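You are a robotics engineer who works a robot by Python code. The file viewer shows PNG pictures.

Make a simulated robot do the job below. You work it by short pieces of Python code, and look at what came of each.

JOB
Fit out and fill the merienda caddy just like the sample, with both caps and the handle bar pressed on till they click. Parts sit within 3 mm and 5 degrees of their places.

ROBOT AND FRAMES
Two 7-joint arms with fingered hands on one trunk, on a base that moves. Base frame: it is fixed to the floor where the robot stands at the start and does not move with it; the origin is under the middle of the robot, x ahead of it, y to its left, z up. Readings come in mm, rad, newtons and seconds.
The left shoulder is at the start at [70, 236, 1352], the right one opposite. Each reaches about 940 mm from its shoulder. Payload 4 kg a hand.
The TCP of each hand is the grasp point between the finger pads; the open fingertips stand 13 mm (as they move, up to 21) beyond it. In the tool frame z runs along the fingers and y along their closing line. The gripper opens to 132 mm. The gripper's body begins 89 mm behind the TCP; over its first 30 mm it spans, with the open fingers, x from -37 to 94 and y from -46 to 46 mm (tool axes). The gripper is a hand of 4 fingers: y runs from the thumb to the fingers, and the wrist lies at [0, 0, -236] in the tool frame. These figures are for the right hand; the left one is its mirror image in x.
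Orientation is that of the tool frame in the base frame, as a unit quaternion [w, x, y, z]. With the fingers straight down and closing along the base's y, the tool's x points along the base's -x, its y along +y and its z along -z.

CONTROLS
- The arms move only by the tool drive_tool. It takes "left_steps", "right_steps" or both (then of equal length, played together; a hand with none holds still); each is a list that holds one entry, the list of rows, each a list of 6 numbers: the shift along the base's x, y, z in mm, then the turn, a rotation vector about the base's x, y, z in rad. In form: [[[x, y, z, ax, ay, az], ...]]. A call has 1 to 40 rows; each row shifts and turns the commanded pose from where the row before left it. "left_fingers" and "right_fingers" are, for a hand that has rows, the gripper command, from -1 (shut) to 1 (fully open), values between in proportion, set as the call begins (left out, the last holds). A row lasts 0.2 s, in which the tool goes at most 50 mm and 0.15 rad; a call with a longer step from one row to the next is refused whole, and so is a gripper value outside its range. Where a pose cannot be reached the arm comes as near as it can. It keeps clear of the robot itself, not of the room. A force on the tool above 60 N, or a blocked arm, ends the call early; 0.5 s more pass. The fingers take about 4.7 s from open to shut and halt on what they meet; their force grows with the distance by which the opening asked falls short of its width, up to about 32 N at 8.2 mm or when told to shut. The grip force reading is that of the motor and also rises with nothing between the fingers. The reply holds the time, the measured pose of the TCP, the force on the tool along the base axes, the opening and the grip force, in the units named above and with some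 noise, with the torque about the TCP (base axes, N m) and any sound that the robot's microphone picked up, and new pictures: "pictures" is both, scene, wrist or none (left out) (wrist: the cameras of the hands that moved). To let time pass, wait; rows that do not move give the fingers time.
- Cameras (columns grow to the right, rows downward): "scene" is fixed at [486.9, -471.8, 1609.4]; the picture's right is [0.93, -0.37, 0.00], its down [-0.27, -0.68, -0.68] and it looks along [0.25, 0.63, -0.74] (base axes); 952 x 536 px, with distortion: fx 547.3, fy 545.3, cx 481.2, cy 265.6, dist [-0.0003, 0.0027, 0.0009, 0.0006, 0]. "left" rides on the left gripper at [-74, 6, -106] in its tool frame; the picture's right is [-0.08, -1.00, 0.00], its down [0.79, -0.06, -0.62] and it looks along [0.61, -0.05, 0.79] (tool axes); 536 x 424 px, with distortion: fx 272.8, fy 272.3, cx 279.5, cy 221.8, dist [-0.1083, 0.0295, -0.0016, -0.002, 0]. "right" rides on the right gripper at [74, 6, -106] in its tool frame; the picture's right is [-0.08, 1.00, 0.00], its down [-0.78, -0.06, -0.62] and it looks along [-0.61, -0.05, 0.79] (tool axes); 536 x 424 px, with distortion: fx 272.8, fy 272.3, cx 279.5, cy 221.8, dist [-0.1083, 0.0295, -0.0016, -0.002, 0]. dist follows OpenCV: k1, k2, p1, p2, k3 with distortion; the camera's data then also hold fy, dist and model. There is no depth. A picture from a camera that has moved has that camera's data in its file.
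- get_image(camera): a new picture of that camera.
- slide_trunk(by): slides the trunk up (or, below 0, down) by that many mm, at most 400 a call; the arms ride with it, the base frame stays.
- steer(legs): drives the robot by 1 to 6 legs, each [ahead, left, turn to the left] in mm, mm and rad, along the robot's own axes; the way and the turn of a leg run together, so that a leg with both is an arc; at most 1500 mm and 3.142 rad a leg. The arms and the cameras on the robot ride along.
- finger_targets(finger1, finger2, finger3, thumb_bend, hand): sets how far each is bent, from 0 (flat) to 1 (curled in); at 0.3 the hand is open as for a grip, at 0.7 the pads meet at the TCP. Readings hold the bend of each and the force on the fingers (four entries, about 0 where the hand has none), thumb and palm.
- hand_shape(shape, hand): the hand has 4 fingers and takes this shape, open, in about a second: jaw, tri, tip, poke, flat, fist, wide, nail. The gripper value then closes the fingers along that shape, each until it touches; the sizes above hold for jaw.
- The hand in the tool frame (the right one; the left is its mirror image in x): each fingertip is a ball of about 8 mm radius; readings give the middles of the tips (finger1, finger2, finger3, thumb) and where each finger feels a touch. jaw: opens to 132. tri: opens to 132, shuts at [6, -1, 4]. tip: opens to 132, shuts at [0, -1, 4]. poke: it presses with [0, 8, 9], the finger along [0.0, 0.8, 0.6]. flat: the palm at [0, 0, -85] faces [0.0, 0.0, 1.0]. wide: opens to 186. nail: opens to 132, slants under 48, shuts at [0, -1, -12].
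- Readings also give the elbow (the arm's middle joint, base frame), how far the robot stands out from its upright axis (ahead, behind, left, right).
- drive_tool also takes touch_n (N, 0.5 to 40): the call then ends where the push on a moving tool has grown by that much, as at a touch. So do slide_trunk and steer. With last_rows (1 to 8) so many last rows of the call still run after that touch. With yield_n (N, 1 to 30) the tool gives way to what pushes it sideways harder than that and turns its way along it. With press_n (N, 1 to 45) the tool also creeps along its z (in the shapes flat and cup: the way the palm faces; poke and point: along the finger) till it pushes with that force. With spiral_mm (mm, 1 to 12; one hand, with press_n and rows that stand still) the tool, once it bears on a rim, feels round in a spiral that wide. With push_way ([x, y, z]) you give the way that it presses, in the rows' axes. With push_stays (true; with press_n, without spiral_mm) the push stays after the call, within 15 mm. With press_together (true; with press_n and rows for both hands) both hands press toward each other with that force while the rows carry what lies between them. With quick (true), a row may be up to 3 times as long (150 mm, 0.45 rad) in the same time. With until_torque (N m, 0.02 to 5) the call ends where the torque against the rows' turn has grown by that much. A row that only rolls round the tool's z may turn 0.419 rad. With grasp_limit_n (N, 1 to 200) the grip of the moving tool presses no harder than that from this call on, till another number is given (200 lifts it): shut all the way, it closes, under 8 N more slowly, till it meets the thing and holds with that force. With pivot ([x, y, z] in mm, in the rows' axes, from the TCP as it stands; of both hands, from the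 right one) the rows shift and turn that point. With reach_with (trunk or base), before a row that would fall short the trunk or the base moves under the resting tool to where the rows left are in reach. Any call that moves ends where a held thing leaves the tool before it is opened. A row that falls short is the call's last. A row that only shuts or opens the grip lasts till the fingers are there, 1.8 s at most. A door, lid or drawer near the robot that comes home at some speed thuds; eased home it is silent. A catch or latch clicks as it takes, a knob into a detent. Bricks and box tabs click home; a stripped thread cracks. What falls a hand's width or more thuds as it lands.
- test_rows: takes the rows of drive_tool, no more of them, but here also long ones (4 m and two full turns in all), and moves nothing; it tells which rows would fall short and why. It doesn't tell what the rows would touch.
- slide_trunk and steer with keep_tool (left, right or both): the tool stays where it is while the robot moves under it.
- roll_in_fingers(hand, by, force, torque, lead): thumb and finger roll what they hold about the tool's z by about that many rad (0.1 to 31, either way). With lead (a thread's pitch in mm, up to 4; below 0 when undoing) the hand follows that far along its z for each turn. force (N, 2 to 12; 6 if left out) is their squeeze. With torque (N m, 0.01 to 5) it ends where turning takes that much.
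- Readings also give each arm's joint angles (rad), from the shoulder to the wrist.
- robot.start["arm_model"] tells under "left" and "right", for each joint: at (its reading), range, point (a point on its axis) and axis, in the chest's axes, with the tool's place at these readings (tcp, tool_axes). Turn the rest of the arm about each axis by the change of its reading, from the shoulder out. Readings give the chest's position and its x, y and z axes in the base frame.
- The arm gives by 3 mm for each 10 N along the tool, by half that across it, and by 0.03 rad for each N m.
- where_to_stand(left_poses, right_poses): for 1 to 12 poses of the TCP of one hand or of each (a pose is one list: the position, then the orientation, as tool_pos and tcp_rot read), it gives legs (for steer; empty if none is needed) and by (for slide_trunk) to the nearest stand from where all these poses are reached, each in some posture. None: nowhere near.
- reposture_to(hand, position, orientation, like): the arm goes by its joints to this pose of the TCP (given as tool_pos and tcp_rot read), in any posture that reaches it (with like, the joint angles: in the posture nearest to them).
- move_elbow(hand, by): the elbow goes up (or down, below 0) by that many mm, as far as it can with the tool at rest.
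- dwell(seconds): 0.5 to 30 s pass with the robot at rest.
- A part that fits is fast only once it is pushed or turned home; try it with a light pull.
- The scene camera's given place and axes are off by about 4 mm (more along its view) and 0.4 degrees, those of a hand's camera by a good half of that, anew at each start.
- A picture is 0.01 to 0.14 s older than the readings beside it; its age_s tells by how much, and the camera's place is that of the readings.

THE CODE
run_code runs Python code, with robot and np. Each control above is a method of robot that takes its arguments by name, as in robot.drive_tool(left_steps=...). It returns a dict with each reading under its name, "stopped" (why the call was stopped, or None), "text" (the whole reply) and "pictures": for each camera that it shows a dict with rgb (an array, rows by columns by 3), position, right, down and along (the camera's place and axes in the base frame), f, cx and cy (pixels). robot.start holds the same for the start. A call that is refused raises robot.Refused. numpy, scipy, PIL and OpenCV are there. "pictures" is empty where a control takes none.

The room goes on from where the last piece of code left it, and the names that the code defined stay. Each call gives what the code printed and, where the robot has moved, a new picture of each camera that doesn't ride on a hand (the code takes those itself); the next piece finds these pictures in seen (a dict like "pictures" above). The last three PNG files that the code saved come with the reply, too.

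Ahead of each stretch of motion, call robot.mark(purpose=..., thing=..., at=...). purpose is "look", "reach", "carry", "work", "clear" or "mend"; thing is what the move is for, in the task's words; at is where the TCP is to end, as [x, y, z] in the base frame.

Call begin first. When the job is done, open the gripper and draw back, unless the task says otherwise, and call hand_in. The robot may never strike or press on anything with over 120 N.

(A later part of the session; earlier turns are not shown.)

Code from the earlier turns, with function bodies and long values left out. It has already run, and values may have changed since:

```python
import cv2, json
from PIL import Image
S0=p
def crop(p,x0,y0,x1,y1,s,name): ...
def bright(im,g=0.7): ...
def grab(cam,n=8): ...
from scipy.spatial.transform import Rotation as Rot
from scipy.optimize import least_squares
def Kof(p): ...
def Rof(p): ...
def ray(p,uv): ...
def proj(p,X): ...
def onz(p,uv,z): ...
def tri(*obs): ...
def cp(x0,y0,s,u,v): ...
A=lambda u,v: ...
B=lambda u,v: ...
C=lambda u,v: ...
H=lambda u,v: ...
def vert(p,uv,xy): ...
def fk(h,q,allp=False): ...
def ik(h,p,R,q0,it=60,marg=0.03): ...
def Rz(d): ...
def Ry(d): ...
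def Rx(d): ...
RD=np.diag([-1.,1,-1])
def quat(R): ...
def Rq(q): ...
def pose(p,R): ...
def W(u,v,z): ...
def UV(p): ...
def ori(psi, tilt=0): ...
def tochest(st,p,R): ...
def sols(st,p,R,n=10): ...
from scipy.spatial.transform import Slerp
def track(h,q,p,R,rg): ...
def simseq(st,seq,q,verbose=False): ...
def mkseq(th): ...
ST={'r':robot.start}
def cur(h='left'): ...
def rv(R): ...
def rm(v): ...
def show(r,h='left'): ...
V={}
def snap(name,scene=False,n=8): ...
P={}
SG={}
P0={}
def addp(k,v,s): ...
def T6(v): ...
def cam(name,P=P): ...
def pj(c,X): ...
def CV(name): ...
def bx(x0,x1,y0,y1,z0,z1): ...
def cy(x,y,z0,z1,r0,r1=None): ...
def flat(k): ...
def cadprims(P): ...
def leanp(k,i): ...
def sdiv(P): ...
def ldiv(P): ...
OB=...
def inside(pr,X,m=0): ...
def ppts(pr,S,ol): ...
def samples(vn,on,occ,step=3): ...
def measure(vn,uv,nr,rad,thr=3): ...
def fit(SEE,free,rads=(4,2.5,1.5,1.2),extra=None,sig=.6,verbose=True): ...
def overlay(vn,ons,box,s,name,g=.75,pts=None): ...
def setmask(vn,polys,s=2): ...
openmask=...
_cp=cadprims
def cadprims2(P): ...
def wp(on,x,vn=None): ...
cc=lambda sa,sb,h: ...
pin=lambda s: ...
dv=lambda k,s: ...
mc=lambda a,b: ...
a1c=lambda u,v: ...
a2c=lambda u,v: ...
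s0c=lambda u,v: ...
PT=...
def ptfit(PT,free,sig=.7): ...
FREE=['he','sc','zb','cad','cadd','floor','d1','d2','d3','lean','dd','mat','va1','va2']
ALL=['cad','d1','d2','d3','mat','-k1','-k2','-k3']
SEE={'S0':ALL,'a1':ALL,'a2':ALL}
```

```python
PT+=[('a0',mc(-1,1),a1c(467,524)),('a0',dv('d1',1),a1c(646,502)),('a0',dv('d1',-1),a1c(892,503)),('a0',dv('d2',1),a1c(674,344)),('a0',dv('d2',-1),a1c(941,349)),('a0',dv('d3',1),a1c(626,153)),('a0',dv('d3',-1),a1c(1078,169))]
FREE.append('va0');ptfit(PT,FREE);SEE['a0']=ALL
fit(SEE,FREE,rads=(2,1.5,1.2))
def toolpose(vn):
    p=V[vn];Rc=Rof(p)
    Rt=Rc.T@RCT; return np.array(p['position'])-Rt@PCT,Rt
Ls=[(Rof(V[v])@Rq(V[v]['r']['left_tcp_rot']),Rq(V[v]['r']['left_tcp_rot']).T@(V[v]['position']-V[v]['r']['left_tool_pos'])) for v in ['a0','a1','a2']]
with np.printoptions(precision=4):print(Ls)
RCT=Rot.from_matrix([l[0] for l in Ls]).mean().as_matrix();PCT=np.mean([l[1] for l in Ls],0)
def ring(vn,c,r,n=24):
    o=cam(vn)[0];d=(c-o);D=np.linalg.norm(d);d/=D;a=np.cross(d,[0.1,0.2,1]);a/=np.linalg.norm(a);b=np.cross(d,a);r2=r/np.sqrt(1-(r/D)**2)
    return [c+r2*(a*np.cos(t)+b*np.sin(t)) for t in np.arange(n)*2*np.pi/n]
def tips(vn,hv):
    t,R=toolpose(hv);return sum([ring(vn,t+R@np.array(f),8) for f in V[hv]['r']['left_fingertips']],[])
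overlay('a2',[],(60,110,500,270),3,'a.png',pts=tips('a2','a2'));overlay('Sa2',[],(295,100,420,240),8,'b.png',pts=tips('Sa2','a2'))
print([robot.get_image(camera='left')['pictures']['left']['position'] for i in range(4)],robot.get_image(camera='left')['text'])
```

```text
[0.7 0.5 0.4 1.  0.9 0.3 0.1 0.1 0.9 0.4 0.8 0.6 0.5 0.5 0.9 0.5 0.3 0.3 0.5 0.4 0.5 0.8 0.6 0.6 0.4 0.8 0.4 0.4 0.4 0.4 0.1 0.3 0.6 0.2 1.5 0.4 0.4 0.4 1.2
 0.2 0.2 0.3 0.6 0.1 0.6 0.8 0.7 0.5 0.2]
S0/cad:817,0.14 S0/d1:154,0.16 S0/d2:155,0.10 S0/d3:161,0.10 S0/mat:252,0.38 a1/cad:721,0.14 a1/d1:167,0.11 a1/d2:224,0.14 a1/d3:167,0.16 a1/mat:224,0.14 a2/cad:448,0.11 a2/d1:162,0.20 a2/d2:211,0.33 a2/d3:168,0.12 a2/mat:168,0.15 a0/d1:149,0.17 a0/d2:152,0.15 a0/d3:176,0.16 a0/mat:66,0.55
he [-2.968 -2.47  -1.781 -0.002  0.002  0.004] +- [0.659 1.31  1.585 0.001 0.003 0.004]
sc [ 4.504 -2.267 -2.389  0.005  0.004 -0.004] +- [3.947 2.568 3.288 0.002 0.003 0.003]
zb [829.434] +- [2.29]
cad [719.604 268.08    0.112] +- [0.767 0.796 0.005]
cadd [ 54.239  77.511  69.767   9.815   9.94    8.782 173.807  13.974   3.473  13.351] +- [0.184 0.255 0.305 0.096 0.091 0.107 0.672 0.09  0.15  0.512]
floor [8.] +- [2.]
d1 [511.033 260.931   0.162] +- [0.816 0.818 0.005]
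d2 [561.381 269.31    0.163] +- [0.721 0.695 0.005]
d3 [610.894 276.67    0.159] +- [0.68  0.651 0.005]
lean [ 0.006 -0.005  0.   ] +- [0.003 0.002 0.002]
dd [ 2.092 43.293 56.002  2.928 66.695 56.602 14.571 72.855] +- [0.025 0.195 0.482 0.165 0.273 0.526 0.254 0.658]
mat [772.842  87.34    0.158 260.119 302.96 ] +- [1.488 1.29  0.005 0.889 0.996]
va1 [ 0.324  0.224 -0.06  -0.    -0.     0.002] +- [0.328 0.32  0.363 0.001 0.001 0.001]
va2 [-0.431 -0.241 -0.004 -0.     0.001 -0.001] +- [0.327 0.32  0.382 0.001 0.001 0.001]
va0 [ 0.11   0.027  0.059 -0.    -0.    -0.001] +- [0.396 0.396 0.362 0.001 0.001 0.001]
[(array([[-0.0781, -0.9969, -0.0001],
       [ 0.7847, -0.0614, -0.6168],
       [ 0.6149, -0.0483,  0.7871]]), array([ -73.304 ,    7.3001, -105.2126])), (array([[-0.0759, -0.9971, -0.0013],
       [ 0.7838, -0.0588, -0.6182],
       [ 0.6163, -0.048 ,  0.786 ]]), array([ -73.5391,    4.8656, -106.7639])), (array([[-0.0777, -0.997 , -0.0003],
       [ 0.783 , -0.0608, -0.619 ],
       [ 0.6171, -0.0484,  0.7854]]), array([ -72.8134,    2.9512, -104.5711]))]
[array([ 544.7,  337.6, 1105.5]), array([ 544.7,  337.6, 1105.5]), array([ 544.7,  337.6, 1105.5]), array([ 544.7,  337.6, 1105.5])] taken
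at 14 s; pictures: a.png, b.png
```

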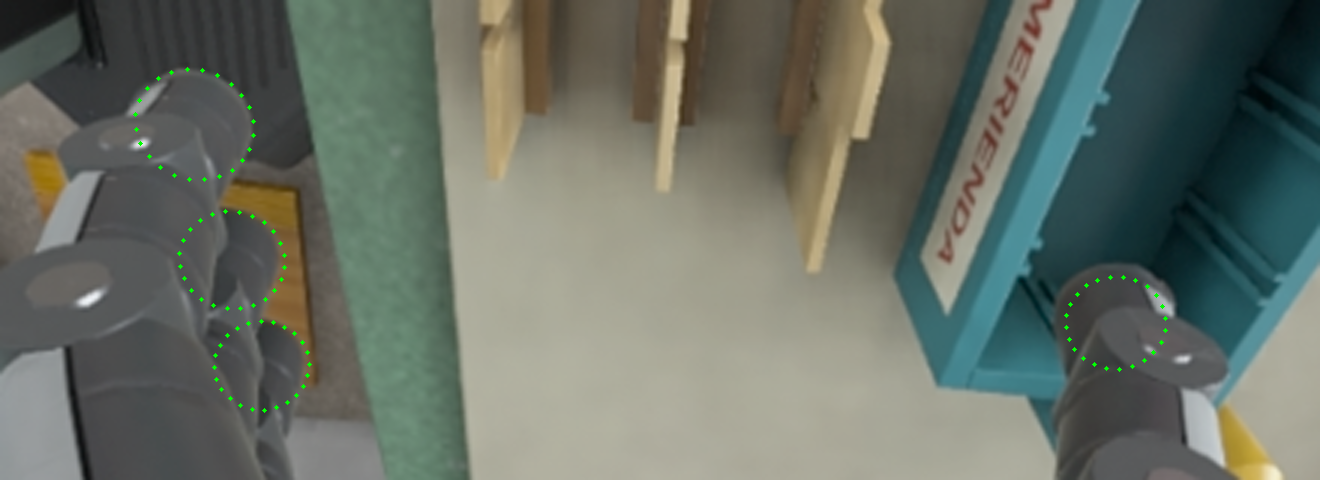

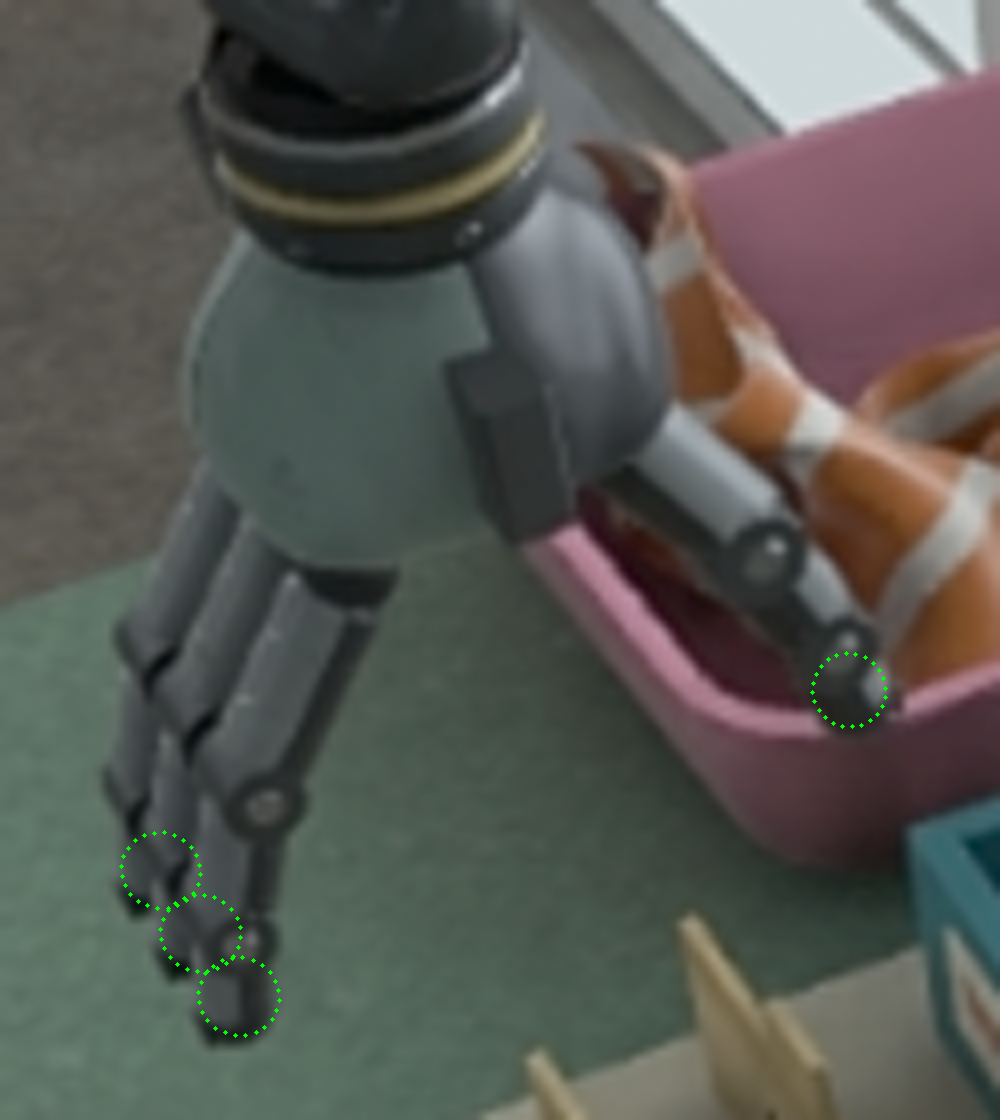

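```python
FT=np.array([[-23,73.6,5.0],[0,73.6,5.0],[23,73.6,5.0],[0,-75.7,4.2]])
t_,R_=toolpose('a2');FTuv=pj(cam('a2'),np.array(V['a2']['r']['left_fingertips'])@R_.T+t_)+np.array([[0,0],[-1,-.3],[0,0],[0,-.7]])
PCT=np.array([-73.7,5.8,-105.8])
def extra():
    t,R=toolpose('a2');Pq={k:v for k,v in P.items() if k!='va2'}
    return ((pj(cam('a2',Pq),FT@R.T+t)-FTuv)/.8).ravel()
fit(SEE,FREE,rads=(1.5,1.2),extra=extra,verbose=False);print(P['he'],P['d2'],P['zb'],P['cad'])
def now():
    p=robot.get_image(camera='left')['pictures']['left'];Rt=Rof(p).T@RCT
    return np.array(p['position'])-Rt@PCT,Rt
def g(w): return float(np.clip(-1+2*w/132,-1,1))
def mkrows(wps,v=35,wv=.13,nmin=1,start=None,blend=0):
    p,R=start or now();ps=[p];Rs=[R]
    for a,b in wps: ps.append(np.array(a,float));Rs.append(Rs[-1] if b is None else b)
    T=np.cumsum([0]+[max(np.linalg.norm(ps[i+1]-ps[i])/v,np.linalg.norm(rv(Rs[i+1]@Rs[i].T))/wv,1e-3) for i in range(len(ps)-1)])
    n=max(nmin,int(np.ceil(T[-1])));ts=np.linspace(0,T[-1],n+1)
    X=np.array([np.interp(ts,T,np.array(ps)[:,k]) for k in range(3)]).T;Q=Slerp(T,Rot.from_matrix(Rs))(ts).as_matrix()
    for _ in range(blend): X[1:-1]=.25*X[:-2]+.5*X[1:-1]+.25*X[2:]
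    return [[*map(float,X[i+1]-X[i]),*map(float,rv(Q[i+1]@Q[i].T))] for i in range(n)]
def go(wps,w=None,v=35,wv=.13,nmin=1,hold=0,blend=0,test=True,**kw):
    rows=mkrows(wps,v,wv,nmin,blend=blend)+[[0.]*6]*hold
    if test:
        tx=robot.test_rows(left_steps=[rows])['text']
        if not tx.startswith('every row'): print(tx); raise RuntimeError('out of reach')
    if w is not None: kw['left_fingers']=g(w)
    r=show(robot.drive_tool(left_steps=[rows],**kw))
    p,R=now();Rt=[b for a,b in wps if b is not None]
    print('   now',p,'err',p-wps[-1][0],'rot err deg',np.degrees(rv(R@Rt[-1].T)) if Rt else '')
    return r
def mark(purpose,thing,at): robot.mark(purpose=purpose,thing=thing,at=[float(x) for x in at])
def yawR(a,tilt=0): return Rz(np.degrees(a))@Ry(-tilt)@RD
tg=wp('d2',[0,0,49]);mark('reach','first short divider',tg)
go([(tg+[0,0,42],yawR(P['d2'][2]+np.pi/2))],w=22,nmin=18)
snap('a3',True);overlay('a3',ALL,(0,0,536,424),2,'a.png');print(ST['r']['left_fingertips'])
```

```text
[-3.17 -1.99 -0.99 -0.    0.    0.01] [561.47 268.65   0.16] [828.98] [719.7  267.7    0.11]
stop: None | t 18.4 | pos [559.9, 266.8, 919.4] uv [596.  171.8 919.4] | F [0.9, -0.4, 0.3] T [0.02, 0.02, 0.03] | w 22.2 gf 0.0 [0.1, 0.0, 0.0, 0.1, 0.1, 0.0] | q [ 2.13  0.58 -2.19  1.88 -1.16  0.35 -0.24]
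   extra {"left joints allow a turn about the tool's z of": [2.793, -3.316]}
   now [562.48 267.46 919.37] err [ 1.29 -1.14 -0.61] rot err deg [ 0.14  0.19 -0.16]
[[-23.0, 17.9, 4.7], [-0.3, 18.1, 4.5], [23.0, 17.7, 5.5], [0.2, -19.9, 2.7]]
at 18 s; pictures: scene, a.png
```

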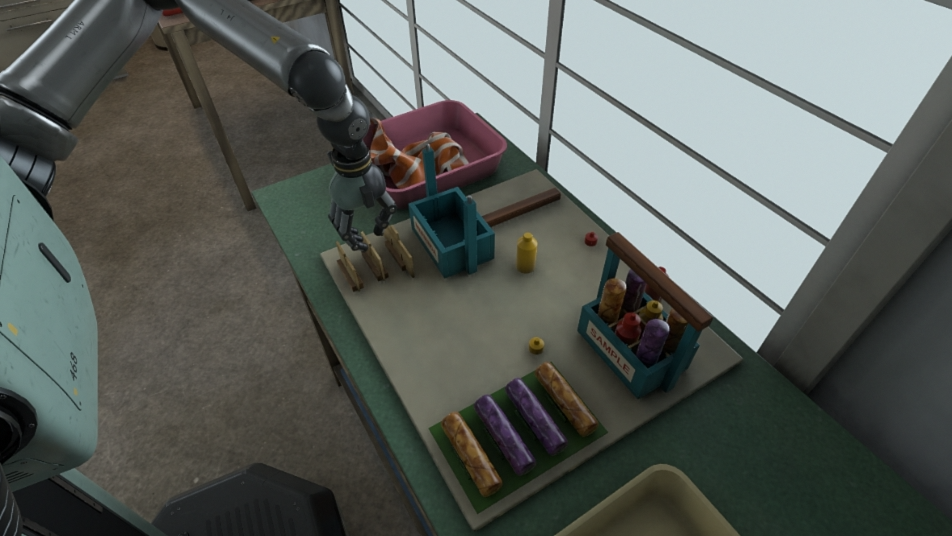

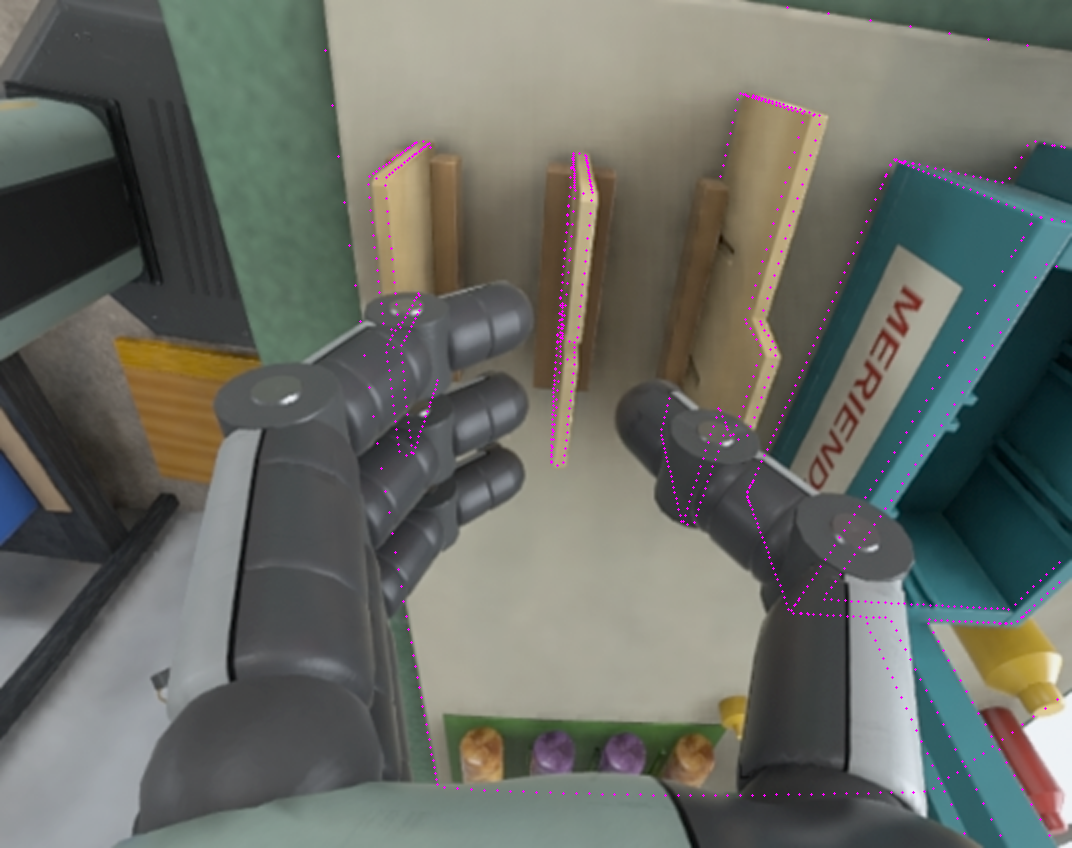

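```python
def automask(vn,dil=4):
    im=V[vn]['rgb'].astype(np.float32);im=cv2.GaussianBlur(im,(0,0),1);mx=im.max(2);mn=im.min(2)
    m=((mx-mn)<0.12*mx+2)&(im[...,2]>=im[...,0]-2)
    m=cv2.morphologyEx(m.astype(np.uint8),cv2.MORPH_OPEN,np.ones((5,5)));m[384:]=1
    n,lab=cv2.connectedComponents(m);m=(lab==lab[-1,250]).astype(np.uint8)
    m=cv2.morphologyEx(m,cv2.MORPH_CLOSE,np.ones((7,7)))
    V[vn]['mask']=cv2.dilate(m,cv2.getStructuringElement(cv2.MORPH_ELLIPSE,(2*dil+1,)*2))>0
def newview(vn): automask(vn);addp('v'+vn,[0]*6,[1,1,1,.002,.002,.002])
for vn in ['a0','a1','a2']:SG['v'+vn]=np.array([1,1,1,.002,.002,.002])
newview('a3');SEE['a3']=ALL;FREE.append('va3')
fit({'a3':ALL},['va3'],rads=(4,2.5),verbose=False)
fit(SEE,FREE,rads=(1.5,1.2),extra=extra)
def tp(vn,P=P):
    t,R=V[vn].setdefault('tp_',toolpose(vn));c=P['v'+vn];t=t+c[:3];R=cv2.Rodrigues(c[3:])[0]@R
    if V[vn].get('stand'):
        ts,Rs=T6(P[V[vn]['stand']]);pv=W(756,152,900);t=Rs@(t-pv)+pv+ts;R=Rs@R
    return t,R
def ontool(vn,uv,x):
    t,R=tp(vn);o,d=ray(CV(vn),uv);o=R.T@(o-t);d=R.T@d;return o+d*(x-o[0])/d[0]
print('finger',[ontool('a3',H(*uv),x) for uv,x in [((402,308),-32),((276,393),-34),((240,690),-30)]])
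print('thumb',[ontool('a3',H(*uv),x) for uv,x in [((720,432),-11),((856,532),-13),((845,775),-8)]])
print('open finger',[ontool('a2',H(*uv),x) for uv,x in [((204,311),-32),((165,410),-34)]],[ontool('a2',H(*uv),x) for uv,x in [((898,448),-11),((908,548),-13)]])
print(tp('a3')[0],tg+[0,0,42],np.degrees(rv(tp('a3')[1]@yawR(P['d2'][2]+np.pi/2).T)))
Image.fromarray((V['a3']['rgb']*(1-.6*V['a3']['mask'][...,None])).astype(np.uint8)).save('a.png')
overlay('Sa3',[],(315,150,425,290),8,'b.png',pts=tips('Sa3','a3'))
```

```text
S0/cad:807,0.14 S0/d1:156,0.15 S0/d2:156,0.09 S0/d3:162,0.11 S0/mat:229,0.30 a1/cad:717,0.15 a1/d1:165,0.12 a1/d2:222,0.16 a1/d3:167,0.20 a1/mat:226,0.19 a2/cad:447,0.11 a2/d1:163,0.25 a2/d2:212,0.29 a2/d3:166,0.13 a2/mat:169,0.16 a0/d1:152,0.15 a0/d2:154,0.12 a0/d3:177,0.17 a0/mat:68,0.41 a3/cad:283,0.15 a3/d1:77,0.12 a3/d2:214,0.18 a3/d3:103,0.22 a3/mat:58,0.34
he [-3.173 -2.158 -0.916 -0.001  0.001  0.004] +- [0.401 0.268 0.41  0.001 0.002 0.002]
sc [ 4.494 -2.312  0.429  0.004  0.005 -0.003] +- [2.649 2.177 3.594 0.002 0.002 0.002]
zb [830.899] +- [1.489]
cad [719.077 267.767   0.114] +- [0.874 0.824 0.003]
cadd [ 53.937  77.248  69.415   9.576   9.909   8.711 172.922  13.946   3.016  13.645] +- [0.224 0.315 0.314 0.088 0.091 0.095 0.777 0.089 0.134 0.443]
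floor [8.] +- [2.]
d1 [511.421 260.352   0.162] +- [0.635 0.742 0.003]
d2 [561.303 268.65    0.162] +- [0.591 0.708 0.003]
d3 [610.838 276.18    0.16 ] +- [0.636 0.709 0.003]
lean [ 0.004 -0.     0.002] +- [0.003 0.001 0.002]
dd [ 2.076 43.269 55.21   2.966 66.617 55.609 14.566 71.63 ] +- [0.02  0.217 0.45  0.164 0.307 0.432 0.225 0.5  ]
mat [772.473  87.709   0.159 258.973 301.833] +- [1.281 1.364 0.003 1.083 1.234]
va1 [0.534 0.475 0.184 0.    0.001 0.001] +- [0.595 0.576 0.72  0.001 0.001 0.001]
va2 [-0.784 -0.106  0.487  0.    -0.    -0.001] +- [0.557 0.565 0.571 0.001 0.001 0.001]
va0 [ 1.151 -0.363 -0.028 -0.001 -0.    -0.001] +- [0.759 0.775 0.734 0.002 0.002 0.001]
va3 [-0.879  0.066 -0.677 -0.001  0.001  0.001] +- [0.555 0.555 0.743 0.001 0.001 0.001]
finger [array([-32.  ,  34.97, -11.88]), array([-34.  ,  44.19, -44.93]), array([-30.  ,  32.75, -83.75])]
thumb [array([-11. , -29.4, -15. ]), array([-13.  , -46.28, -44.16]), array([ -8.  , -31.51, -81.2 ])]
open finger [array([-32.  ,  69.52, -17.39]), array([-34.  ,  56.82, -50.08])] [array([-11.  , -69.88, -16.08]), array([-13.  , -54.67, -47.21])]
[561.6  267.53 918.69] [561.19 268.6  919.98] [0.08 0.24 0.06]
at 18 s; pictures: a.png, b.png
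```

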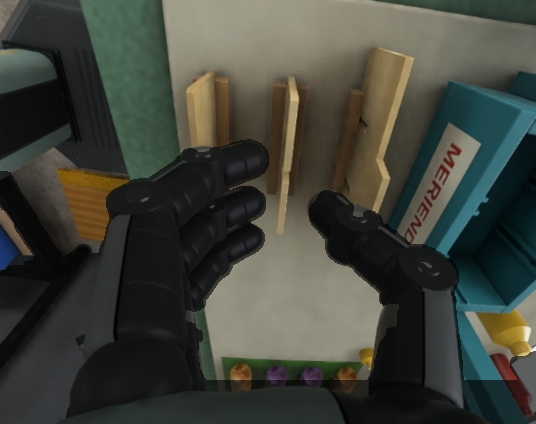

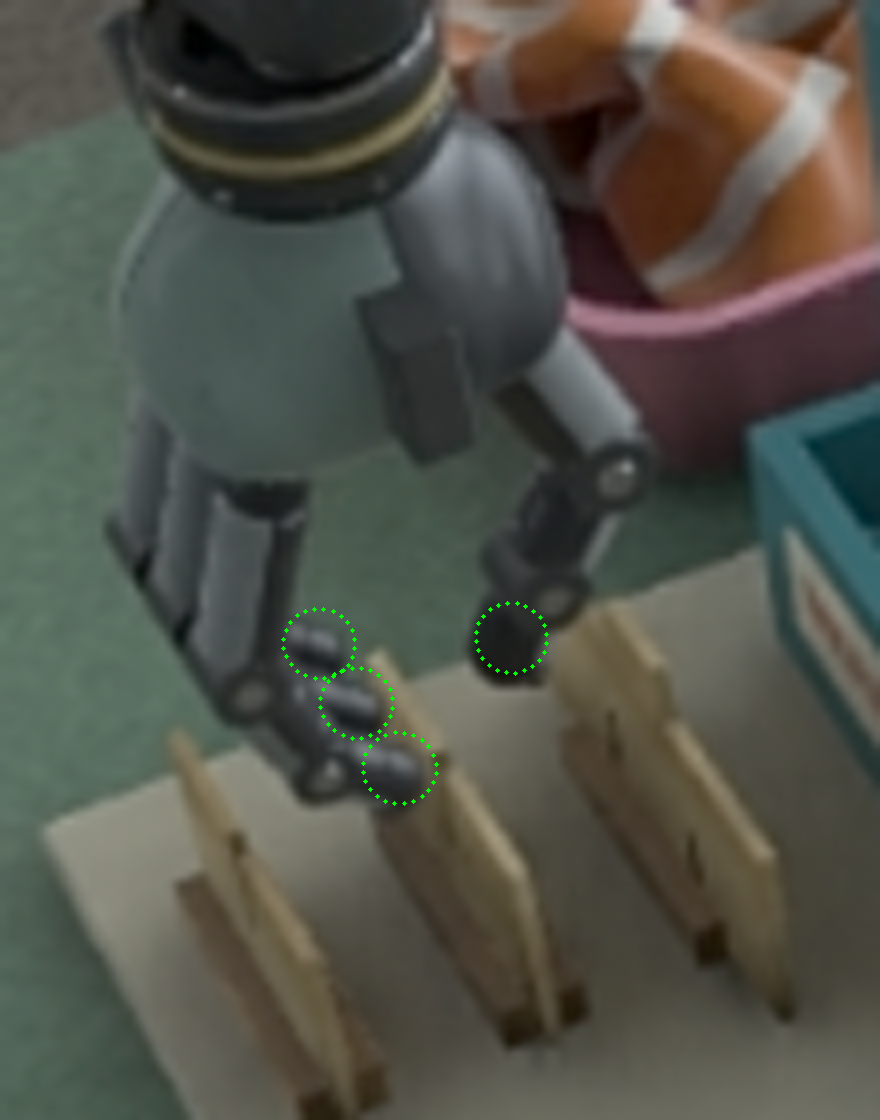

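```python
meas=now
CUR={'p':tp('a3')}
def go(wps,w=None,v=35,wv=.13,nmin=1,hold=0,blend=0,test=True,**kw):
    rows=(mkrows(wps,v,wv,nmin,start=CUR['p'],blend=blend) if wps else [])+[[0.]*6]*hold
    if test and wps:
        tx=robot.test_rows(left_steps=[rows])['text']
        if not tx.startswith('every row'): print(tx); raise RuntimeError('out of reach')
    if w is not None: kw['left_fingers']=g(w)
    r=show(robot.drive_tool(left_steps=[rows],**kw))
    p,R=meas();pr,Rr=cur();pm=(p+pr)/2
    if wps:
        Rt=[CUR['p'][1]]+[b for a,b in wps if b is not None];CUR['p']=(np.array(wps[-1][0],float),Rt[-1])
    print('   meas',pm,'err',pm-CUR['p'][0],'rot err deg',np.degrees(rv(R@CUR['p'][1].T)))
    if r['stopped']:CUR['p']=(pm,R)
    return r
def show(r,h='left'):
    ST['r']=r
    print('stop:',r['stopped'],'| t',r['clock'],'| F',r[h+'_wrist_force'],'T',r[h+'_torque'],'| w',r[h+'_gripper_width'],'gf',r[h+'_grasp_force'],r[h+'_finger forces'],'| q',np.array(r[h+'_joint angles']))
    ex={k:v for k,v in r.items() if k not in robot.start and 'joints allow' not in k}
    if ex:print('   extra',ex)
    return r
PINCH=np.array([0,-.2,4.5])
Rg=yawR(P['d2'][2]+np.pi/2)@Rx(-4.5);tg=wp('d2',[0,0,P['dd'][2]-10])-Rg@PINCH
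go([(tg+[0,0,20],Rg),(tg,Rg)],w=14,v=10)
snap('a4');newview('a4');SEE['a4']=ALL;FREE.append('va4')
fit({'a4':ALL},['va4'],rads=(5,3,2),verbose=False);fit(SEE,FREE,rads=(1.5,1.2),extra=extra,verbose=False)
t,R=tp('a4');print('divider pinch point in tool',R.T@(wp('d2',[0,0,P['dd'][2]-10])-t),np.degrees(rv(R@Rg.T)),P['zb'])
overlay('a4',ALL,(0,0,536,424),2,'a.png');print(ST['r']['left_fingertips'])
```

```text
stop: None | t 19.7 | F [0.1, 0.3, 0.0] T [0.0, -0.03, 0.03] | w 13.8 gf 0.1 [0.1, 0.0, 0.1, 0.0, 0.0, 0.1] | q [ 2.04  0.56 -2.21  1.81 -1.14  0.36 -0.28]
   meas [559.79 268.54 883.33] err [-1.66 -0.14  2.72] rot err deg [ 0.22 -0.45  0.03]
divider pinch point in tool [-0.28 -0.87  4.14] [ 0.25 -0.58  0.  ] [832.55]
[[-23.0, 13.9, 5.6], [-0.6, 14.3, 4.9], [23.4, 13.8, 4.5], [-0.1, -16.4, 3.1]]
at 20 s; pictures: scene, a.png
```

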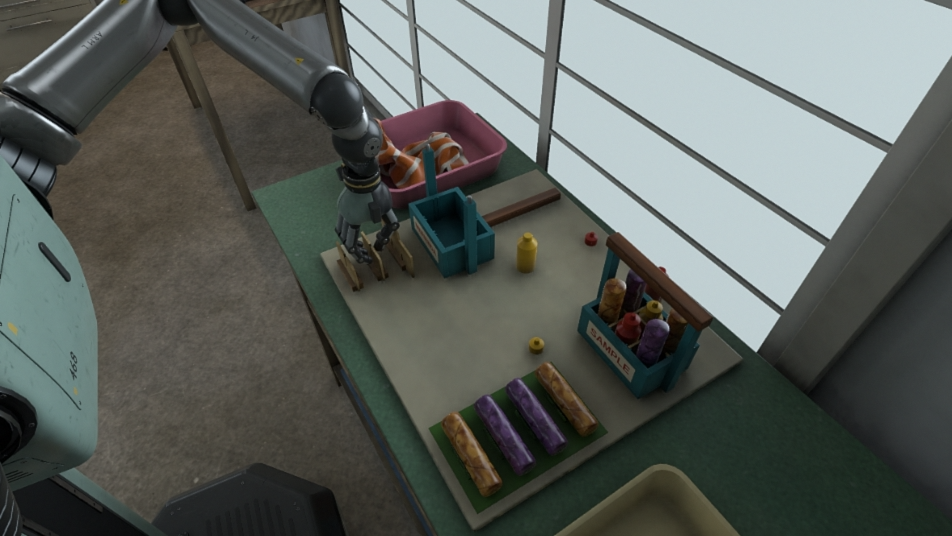

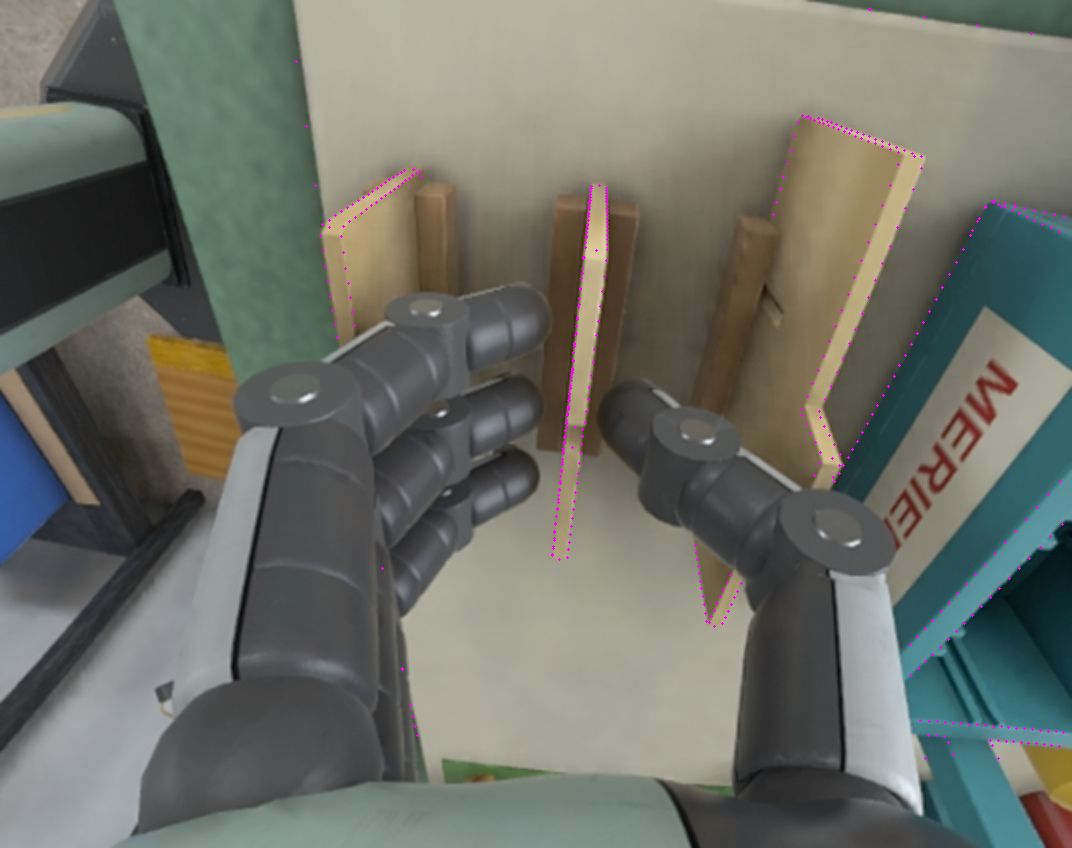

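```python
CUR['p']=tp('a4')
r=go([],w=0,hold=4,grasp_limit_n=20);print(r['left_fingertips'])
P['d2_rack']=P['d2'].copy()
t0,R0_=tp('a4');to,Ro=OB['d2'][0](P,'a4');HELD={'d2':(R0_.T@(to-t0),R0_.T@Ro)}
mark('carry','first short divider',wp('cad',[0,-23.2,60]))
p,R=CUR['p'];r=go([(p+[0,0,20],R),(p+[0,0,95],R)],v=20)
snap('a5',True);newview('a5')
def heldobj(name,base,prims,sig=(2,2,2,.05,.05,.05),piv=PINCH):
    addp(name,[0]*6,sig)
    def pf(P,vn):
        t,R=tp(vn.lstrip('S'),P);a,Ra=inhand(name,P);return t+R@a,R@Ra
    HELD[name]=(base[0],base[1],np.array(piv,float));OB[name]=(pf,prims)
def inhand(name,P=P):
    a,Ra,piv=HELD[name];c=P[name];D=cv2.Rodrigues(c[3:])[0];return D@(a-piv)+piv+c[:3],D@Ra
heldobj('h2',HELD['d2'],sdiv)
overlay('a5',['cad','d1','d3','h2'],(0,0,536,424),2,'a.png');overlay('Sa5',['h2'],(315,130,425,270),8,'b.png')
```

```text
stop: None | t 21.4 | F [0.2, 0.2, 0.0] T [-0.02, 0.0, -0.01] | w 2.1 gf 20.3 [5.7, 5.6, 5.7, 0.0, 17.1, 0.0] | q [ 2.04  0.56 -2.21  1.81 -1.13  0.36 -0.29]
   extra {'left_mean force': [-0.21, 0.07, 0.14], 'left_touch': [[-23.8, 1.4, 4.2], [-0.6, 1.9, 4.6], [23.3, 1.6, 4.3], [0.4, -2.0, 2.8]], 'right_mean force': [-0.03, 0.06, 0.06]}
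   meas [559.92 268.59 882.72] err [-0.64 -0.05  0.91] rot err deg [-0.34  0.34 -0.09]
[[-23.0, 7.8, 4.7], [0.0, 6.3, 3.8], [23.4, 8.1, 5.7], [-0.3, -7.9, 3.2]]
stop: None | t 23.0 | F [1.0, 0.2, -0.2] T [-0.01, 0.02, 0.01] | w 2.1 gf 20.2 [5.8, 5.5, 5.7, 0.0, 17.1, 0.1] | q [ 2.19  0.57 -2.14  1.8  -1.28  0.53 -0.33]
   extra {'left_touch': [[-22.7, 2.3, 3.7], [-0.1, 2.4, 4.8], [23.2, 2.1, 4.0], [-0.3, -1.6, 3.1]]}
   meas [561.22 266.79 976.51] err [ 0.66 -1.85 -0.29] rot err deg [-0.42  0.32  0.12]
at 23 s; pictures: scene, a.png, b.png
```

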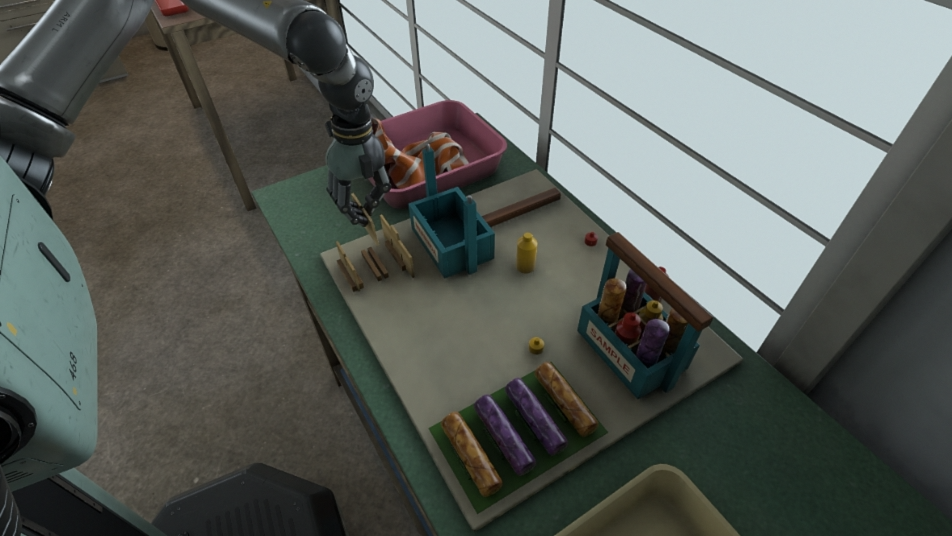

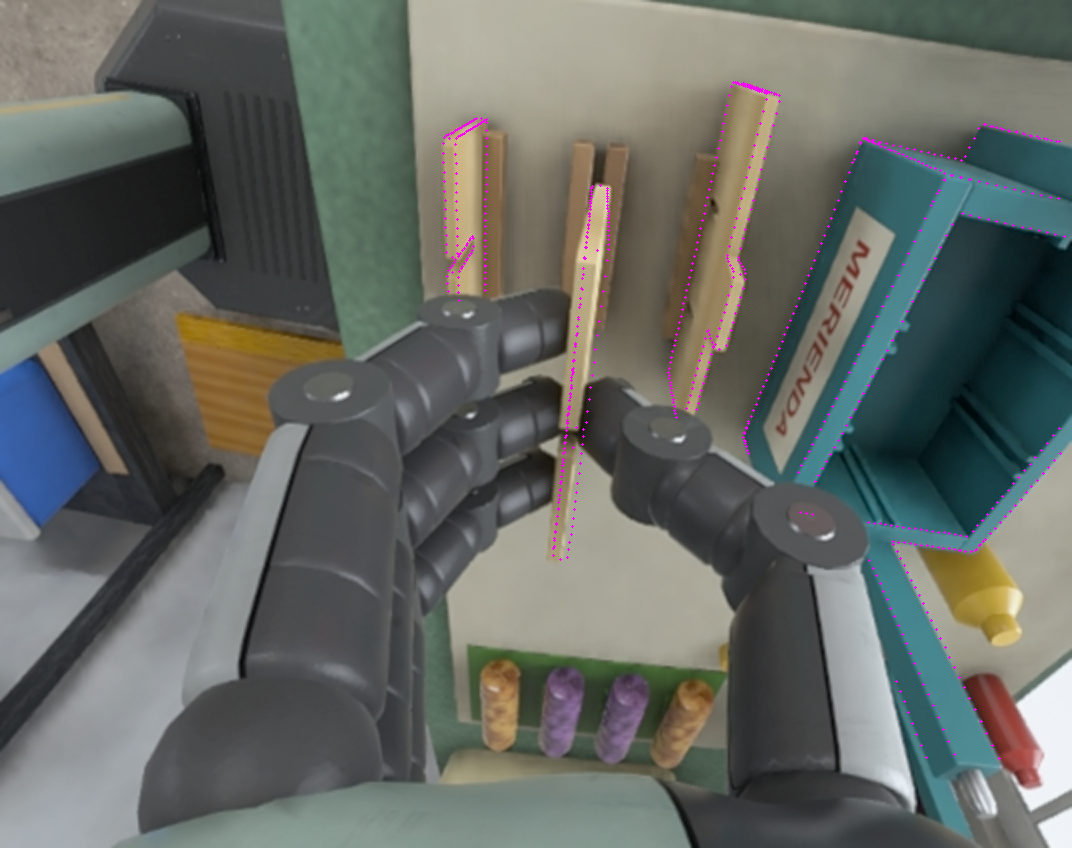

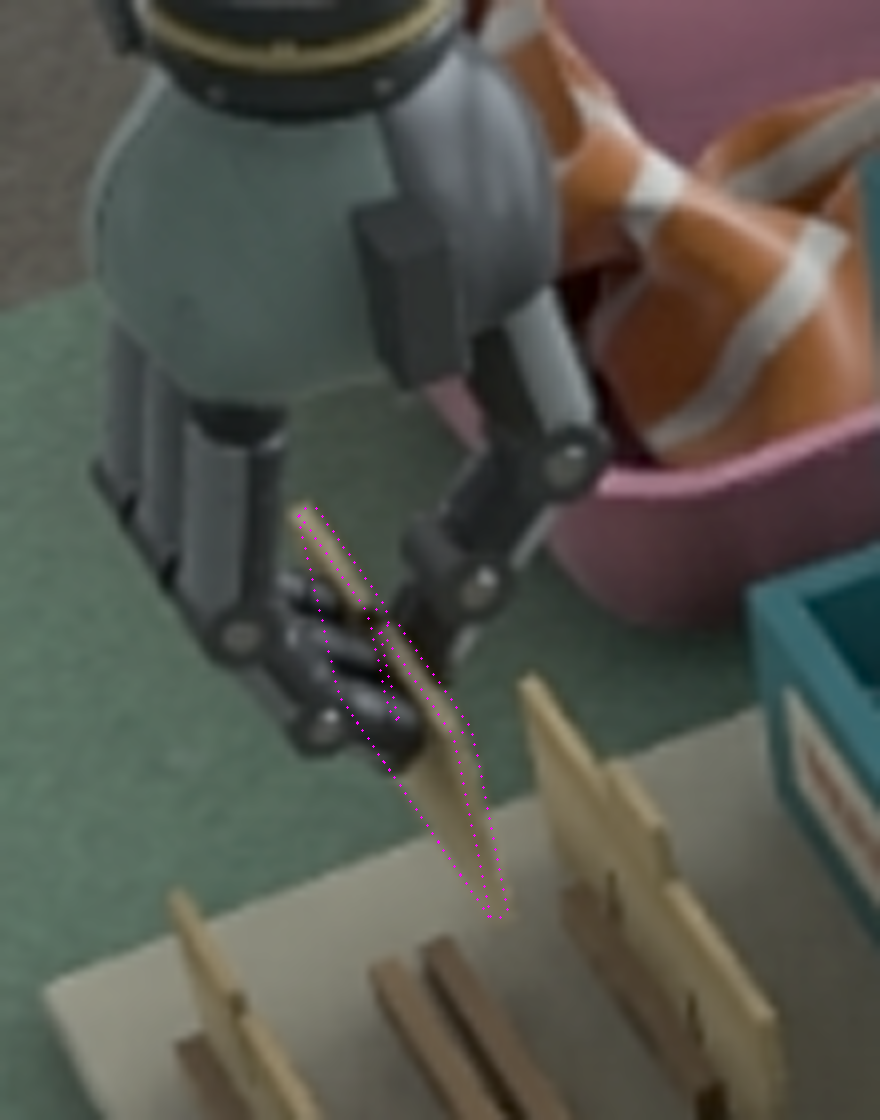

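```python
def cam(name,P=P):
    p=V[name];R=p.get('R_')
    if R is None:R=p['R_']=Rof(p)
    o=np.array(p['position'],float)
    if name[0]=='S':
        c=P['sc'];return o+R.T@c[:3],cv2.Rodrigues(c[3:])[0]@R,p
    c=P['he'];o2=o+R.T@c[:3];R2=cv2.Rodrigues(c[3:])[0]@R
    if 'v'+name in P:
        if 'tp_' not in p:p['tp_']=toolpose(name)
        t=p['tp_'][0];c=P['v'+name];D=cv2.Rodrigues(c[3:])[0];o2=D@(o2-t)+t+c[:3];R2=R2@D.T
    if p.get('stand'):
        t,Rs=T6(P[p['stand']]);pv=W(756,152,900);o2=Rs@(o2-pv)+pv+t;R2=R2@Rs.T
    return o2,R2,p
def extra():
    t,R=V['a2']['tp_'];Pq={'he':P['he']}
    return np.r_[((pj(cam('a2',Pq),FT@R.T+t)-FTuv)/.8).ravel(),(P['cadd'][2]-70)/.25,(P['cadd'][6]-174)/.7]
print('finger',[ontool('a5',H(*uv),x) for uv,x in [((459,307),-32),((327,387),-34)]],[ontool('a5',H(*uv),x) for uv,x in [((668,430),-11),((811,519),-13)]])
FJ=np.array([[8,5,27,-10.5,40,-44],[18,5,35,-12,44.2,-45],[46,7,54,-15,51,-47.5],[73.6,5,69.5,-17.4,56.8,-50],[103,-13,88,-31,66,-58]])
TJ=np.array([[8,3,20.5,-14,40,-43],[20,3,29.4,-15,46.3,-44],[48,5,50,-15,52,-46],[75.7,4,69.9,-16,54.7,-47]])
def handsph(ft):
    S=[]
    for i,f in enumerate(ft):
        J,s,rr,b=(FJ,1,[8,9,10,11],(32,-85)) if i<3 else (TJ,-1,[9.5,10,11.5,13],(31,-81))
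        j=[np.interp(s*f[1],J[:,0],J[:,k]) for k in range(6)]
        pts=np.array([f,[f[0],s*j[2],j[3]],[f[0],s*j[4],j[5]],[f[0],s*b[0],b[1]]])
        for k in range(3):
            for a in np.linspace(0,1,6,endpoint=False):S.append([*(pts[k]*(1-a)+pts[k+1]*a),rr[k]*(1-a)+rr[k+1]*a,i])
    for x in np.linspace(-30,30,5):
        for y in np.linspace(-36,36,5):
            for z in (-97,-112,-128):S.append([x,y,z,10,4])
    for x in np.linspace(-84,-45,4):
        for y in (-12,6,24):
            for z in (-99,-114,-128):S.append([x,y,z,10,5])
    for z in (-150,-180,-210,-236):S.append([0,0,z,42,6])
    return np.array(S)
def sdf(pr,X):
    if pr[0]=='b':
        q=np.maximum(pr[1]-X,X-pr[2]);return np.linalg.norm(np.maximum(q,0),axis=1)+np.minimum(q.max(1),0)
    x,y,z0,z1,r0,r1=pr[1];f=np.clip((X[:,2]-z0)/(z1-z0),0,1);q=np.c_[np.hypot(X[:,0]-x,X[:,1]-y)-(r0+(r1-r0)*f),np.maximum(z0-X[:,2],X[:,2]-z1)]
    return np.linalg.norm(np.maximum(q,0),axis=1)+np.minimum(q.max(1),0)
PN=['f1','f2','f3','thumb','body','cam','wrist','held']
def clear(p,R,S,obs):
    X=S[:,:3]@R.T+p;best=(1e9,)
    for on in obs:
        t,Ro=OB[on][0](P,None);Xl=(X-t)@Ro
        for i,pr in enumerate(OB[on][1](P)):
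            d=sdf(pr,Xl)-S[:,3];j=d.argmin()
            if d[j]<best[0]:best=(round(float(d[j]),1),PN[int(S[j,4])],on,i)
    return best
def pathclear(wps,S,obs,start=None,blend=0,v=35,wv=.13):
    p,R=start or CUR['p'];out=[]
    for k,row in enumerate(mkrows(wps,v,wv,start=(p,R),blend=blend)):
        for _ in range(5):
            p=p+np.array(row[:3])/5;R=rm(np.array(row[3:])/5)@R;out.append(clear(p,R,S,obs)+(k,))
    return min(out)
def scenemask(vn,extra_r=1.5):
    t,R=tp(vn);S=handsph(V[vn]['r']['left_fingertips']);c=cam('S'+vn);X=S[:,:3]@R.T+t;uv=pj(c,X);z=(X-c[0])@c[1][2];m=np.zeros(V['S'+vn]['rgb'].shape[:2],np.uint8)
    for u,zz,s in zip(uv,z,S):cv2.circle(m,(int(round(u[0])),int(round(u[1]))),int(round(s[3]*560/zz+extra_r)),1,-1)
    V['S'+vn]['mask']=m>0
scenemask('a5')
SEE['a5']=['cad','d1','d3','mat','h2','-k1','-k3'];SEE['Sa5']=['h2'];FREE+=['va5','h2']
fit({k:SEE[k] for k in ['a5','Sa5']},['va5','h2'],rads=(3,2,1.5,1.2));print(np.degrees(rv(inhand('h2')[1]@HELD['h2'][1].T)))
CUR['p']=tp('a5')
def toolfor(h,po,Ro):
    a,Ra=inhand(h);R=Ro@Ra.T;return po-R@a,R
def cadR(d): return Rz(np.degrees(P['cad'][2])+d)
Sh=handsph(ST['r']['left_fingertips'])
w1=toolfor('h2',wp('cad',[-85,-12,95]),cadR(90));w2=toolfor('h2',wp('cad',[0,-23.2,88]),cadR(90));w3=toolfor('h2',wp('cad',[0,-23.2,10]),cadR(90))
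print(pathclear([w1,w2],Sh,['cad']),pathclear([w3],Sh,['cad'],start=w2))
def oncad(vn,uv,h):
    t,R=OB['cad'][0](P,None);return R.T@(onz(CV(vn),uv,t[2]+h)-t)
b6=lambda u,v:cp(320,30,6,u,v)
print([oncad('a1',b6(*uv),P['cadd'][2])[:2] for uv in [(528,223),(569,233),(303,377),(291,420),(242,582),(231,622),(660,444),(643,484),(580,638),(564,674)]])
print([oncad('a2',a2c(*uv),P['cadd'][2])[:2] for uv in [(941,311),(973,318),(743,427),(729,461),(677,573),(665,598),(1010,473),(990,503),(920,608),(903,632)]])
for h in (6,8,10,12):print(h,oncad('a1',b6(438,720),h),oncad('S0',cp(400,135,8,446,622),h))
overlay('a5',['h2'],(240,80,340,290),5,'a.png')
```

```text
finger [array([-32.  ,  24.7 ,  -9.62]), array([-34.  ,  37.94, -42.54])] [array([-11.  , -18.29, -15.47]), array([-13.  , -39.08, -41.48])]
a5/cad:425,0.14 a5/d1:116,0.28 a5/d3:152,0.20 a5/mat:104,0.25 a5/h2:209,0.31 Sa5/h2:118,0.23
va5 [ 0.014  0.84  -0.391  0.001 -0.    -0.002] +- [0.068 0.11  0.128 0.001 0.001 0.   ]
h2 [ 0.109  1.307 -0.525  0.039 -0.015  0.009] +- [0.398 0.067 0.561 0.002 0.01  0.001]
[ 2.24 -0.85  0.53]
(12.3, 'f2', 'cad', 5, 14) (9.6, 'f2', 'cad', 5, 0)
[array([-4.43, 65.53]), array([ 5.03, 65.24]), array([-42.39,  27.81]), array([-42.28,  18.62]), array([-42.64, -18.31]), array([-42.45, -27.97]), array([43.05, 27.69]), array([42.89, 18.62]), array([ 42.99, -18.37]), array([ 42.73, -27.6 ])]
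[array([-4.16, 65.47]), array([ 5.4 , 65.41]), array([-42.53,  28.09]), array([-42.2 ,  18.27]), array([-42.5 , -17.96]), array([-42.63, -26.95]), array([43.4 , 28.47]), array([43.37, 18.86]), array([ 43.39, -18.51]), array([ 43.11, -28.02])]
6 [ 46.8  -66.42   6.  ] [44.57 72.35  6.  ]
8 [ 45.82 -65.7    8.  ] [43.66 70.33  8.  ]
10 [ 44.84 -64.99  10.  ] [42.74 68.31 10.  ]
12 [ 43.85 -64.28  12.  ] [41.82 66.29 12.  ]
at 23 s; pictures: a.png
```

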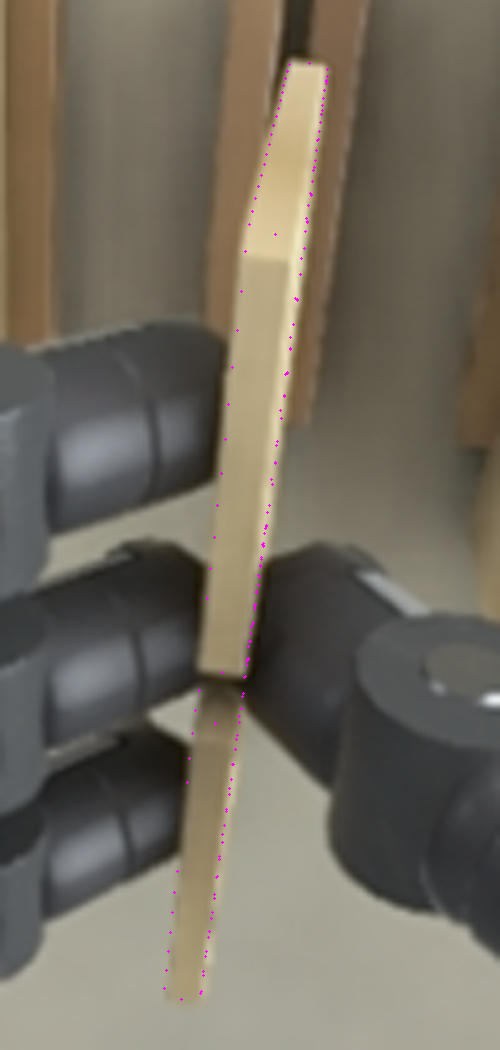

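```python
MP=[]
def extra():
    t,R=V['a2']['tp_'];Pq={'he':P['he']}
    return np.concatenate([((pj(cam('a2',Pq),FT@R.T+t)-FTuv)/.8).ravel(),[(P['cadd'][2]-70)/.25,(P['cadd'][6]-174)/.7]]+[(pj(cam(vn),f())[0]-uv)/.25 for vn,f,uv in MP])
def hd(on,vn,sx,y,top): return lambda:wp(on,[sx*P['dd'][0],{'n':P['dd'][1],'s':P['dd'][3],'f':-P['dd'][1]}[y],top*P['dd'][2]],vn)
c5=lambda u,v:cp(240,80,5,u,v)
new=[('a5',hd('h2','a5',sx,y,top),c5(*uv)) for sx,y,top,uv in [(-1,'n',0,(289,61)),(1,'n',0,(328,63)),(-1,'n',1,(243,256)),(1,'n',1,(290,261)),(-1,'s',1,(201,672)),(1,'s',1,(243,676)),(-1,'f',1,(167,1000)),(1,'f',1,(200,1002))]]
ptfit(new,['h2'],.3);MP+=new
fit(SEE,FREE,rads=(1.2,1.),extra=extra);CUR['p']=tp('a5')
w1=toolfor('h2',wp('cad',[-85,-12,95]),cadR(90));w2=toolfor('h2',wp('cad',[0,-23.1,84]),cadR(90))
print(pathclear([w1,w2],Sh,['cad']))
go([w1,w2],blend=1)
snap('a6',True);newview('a6');scenemask('a6')
overlay('a6',['cad','h2','mat'],(0,0,536,424),2,'a.png');overlay('Sa6',['h2','cad'],(400,130,520,280),7,'b.png')
```

```text
[0.1 0.7 1.2 1.2 1.3 1.6 1.3 0.9]
S0/cad:803,0.15 S0/d1:157,0.16 S0/d2:155,0.11 S0/d3:164,0.17 S0/mat:201,0.24 a1/cad:716,0.16 a1/d1:162,0.11 a1/d2:223,0.13 a1/d3:168,0.21 a1/mat:218,0.17 a2/cad:446,0.12 a2/d1:166,0.29 a2/d2:206,0.30 a2/d3:170,0.26 a2/mat:164,0.14 a0/d1:150,0.19 a0/d2:154,0.14 a0/d3:190,0.14 a0/mat:62,0.30 a3/cad:283,0.17 a3/d1:79,0.11 a3/d2:214,0.24 a3/d3:105,0.32 a3/mat:58,0.12 a4/cad:168,0.18 a4/d1:72,0.12 a4/d2:215,0.17 a4/d3:118,0.35 a4/mat:24,0.53 a5/cad:424,0.14 a5/d1:117,0.28 a5/d3:155,0.17 a5/mat:104,0.22 a5/h2:209,0.32 Sa5/h2:116,0.28
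he [-2.978 -2.093 -1.061 -0.001  0.001  0.004] +- [0.373 0.253 0.398 0.001 0.002 0.002]
sc [ 5.274 -3.115 -1.621  0.005  0.005 -0.005] +- [2.309 1.868 2.22  0.002 0.002 0.002]
zb [830.96] +- [0.825]
cad [719.278 267.464   0.113] +- [0.604 0.682 0.003]
cadd [ 53.976  77.384  69.692   9.598   9.925   8.689 173.596  13.983   2.986  13.577] +- [0.141 0.187 0.16  0.068 0.075 0.076 0.428 0.067 0.133 0.433]
floor [8.001] +- [2.]
d1 [511.506 260.583   0.159] +- [0.487 0.557 0.003]
d2 [561.054 268.609   0.162] +- [0.467 0.538 0.003]
d3 [610.426 276.716   0.16 ] +- [0.493 0.559 0.003]
lean [-0.001  0.001  0.003] +- [0.002 0.001 0.002]
dd [ 2.033 43.254 56.468  4.072 66.183 57.206 14.465 72.85 ] +- [0.013 0.152 0.29  0.103 0.216 0.272 0.188 0.345]
mat [772.578  87.129   0.159 259.409 302.342] +- [0.937 0.982 0.003 0.644 0.73 ]
va1 [0.424 0.31  1.074 0.    0.001 0.002] +- [0.483 0.46  0.58  0.001 0.001 0.001]
va2 [-0.921 -0.35   1.258  0.001  0.    -0.   ] +- [0.434 0.439 0.433 0.001 0.001 0.001]
va0 [ 0.964 -0.707  0.254 -0.002  0.    -0.   ] +- [0.691 0.682 0.661 0.002 0.002 0.001]
va3 [-1.085 -0.207  0.193 -0.001  0.002  0.001] +- [0.428 0.427 0.471 0.001 0.001 0.001]
va4 [ 0.672  0.3   -2.346 -0.    -0.002 -0.   ] +- [0.429 0.426 0.513 0.001 0.001 0.001]
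va5 [-0.03   0.734 -0.477  0.    -0.    -0.001] +- [0.428 0.433 0.44  0.001 0.001 0.001]
h2 [ 1.362  1.05   1.132  0.045 -0.04  -0.   ] +- [0.362 0.235 0.595 0.001 0.002 0.003]
(12.1, 'f2', 'cad', 5, 14)
stop: None | t 26.5 | F [0.5, 0.3, 0.2] T [0.02, 0.01, 0.01] | w 2.1 gf 19.4 [5.8, 5.5, 5.7, 0.0, 17.4, 0.0] | q [ 1.99  0.31 -2.12  1.13 -1.24  0.58  0.88]
   extra {'left_touch': [[-23.4, 1.6, 4.3], [-1.0, 1.4, 3.9], [22.8, 2.0, 4.3], [0.1, -2.4, 2.8]]}
   meas [720.14 246.33 966.83] err [-0.38  1.18  1.67] rot err deg [0.26 0.2  0.11]
at 26 s; pictures: scene, a.png, b.png
```

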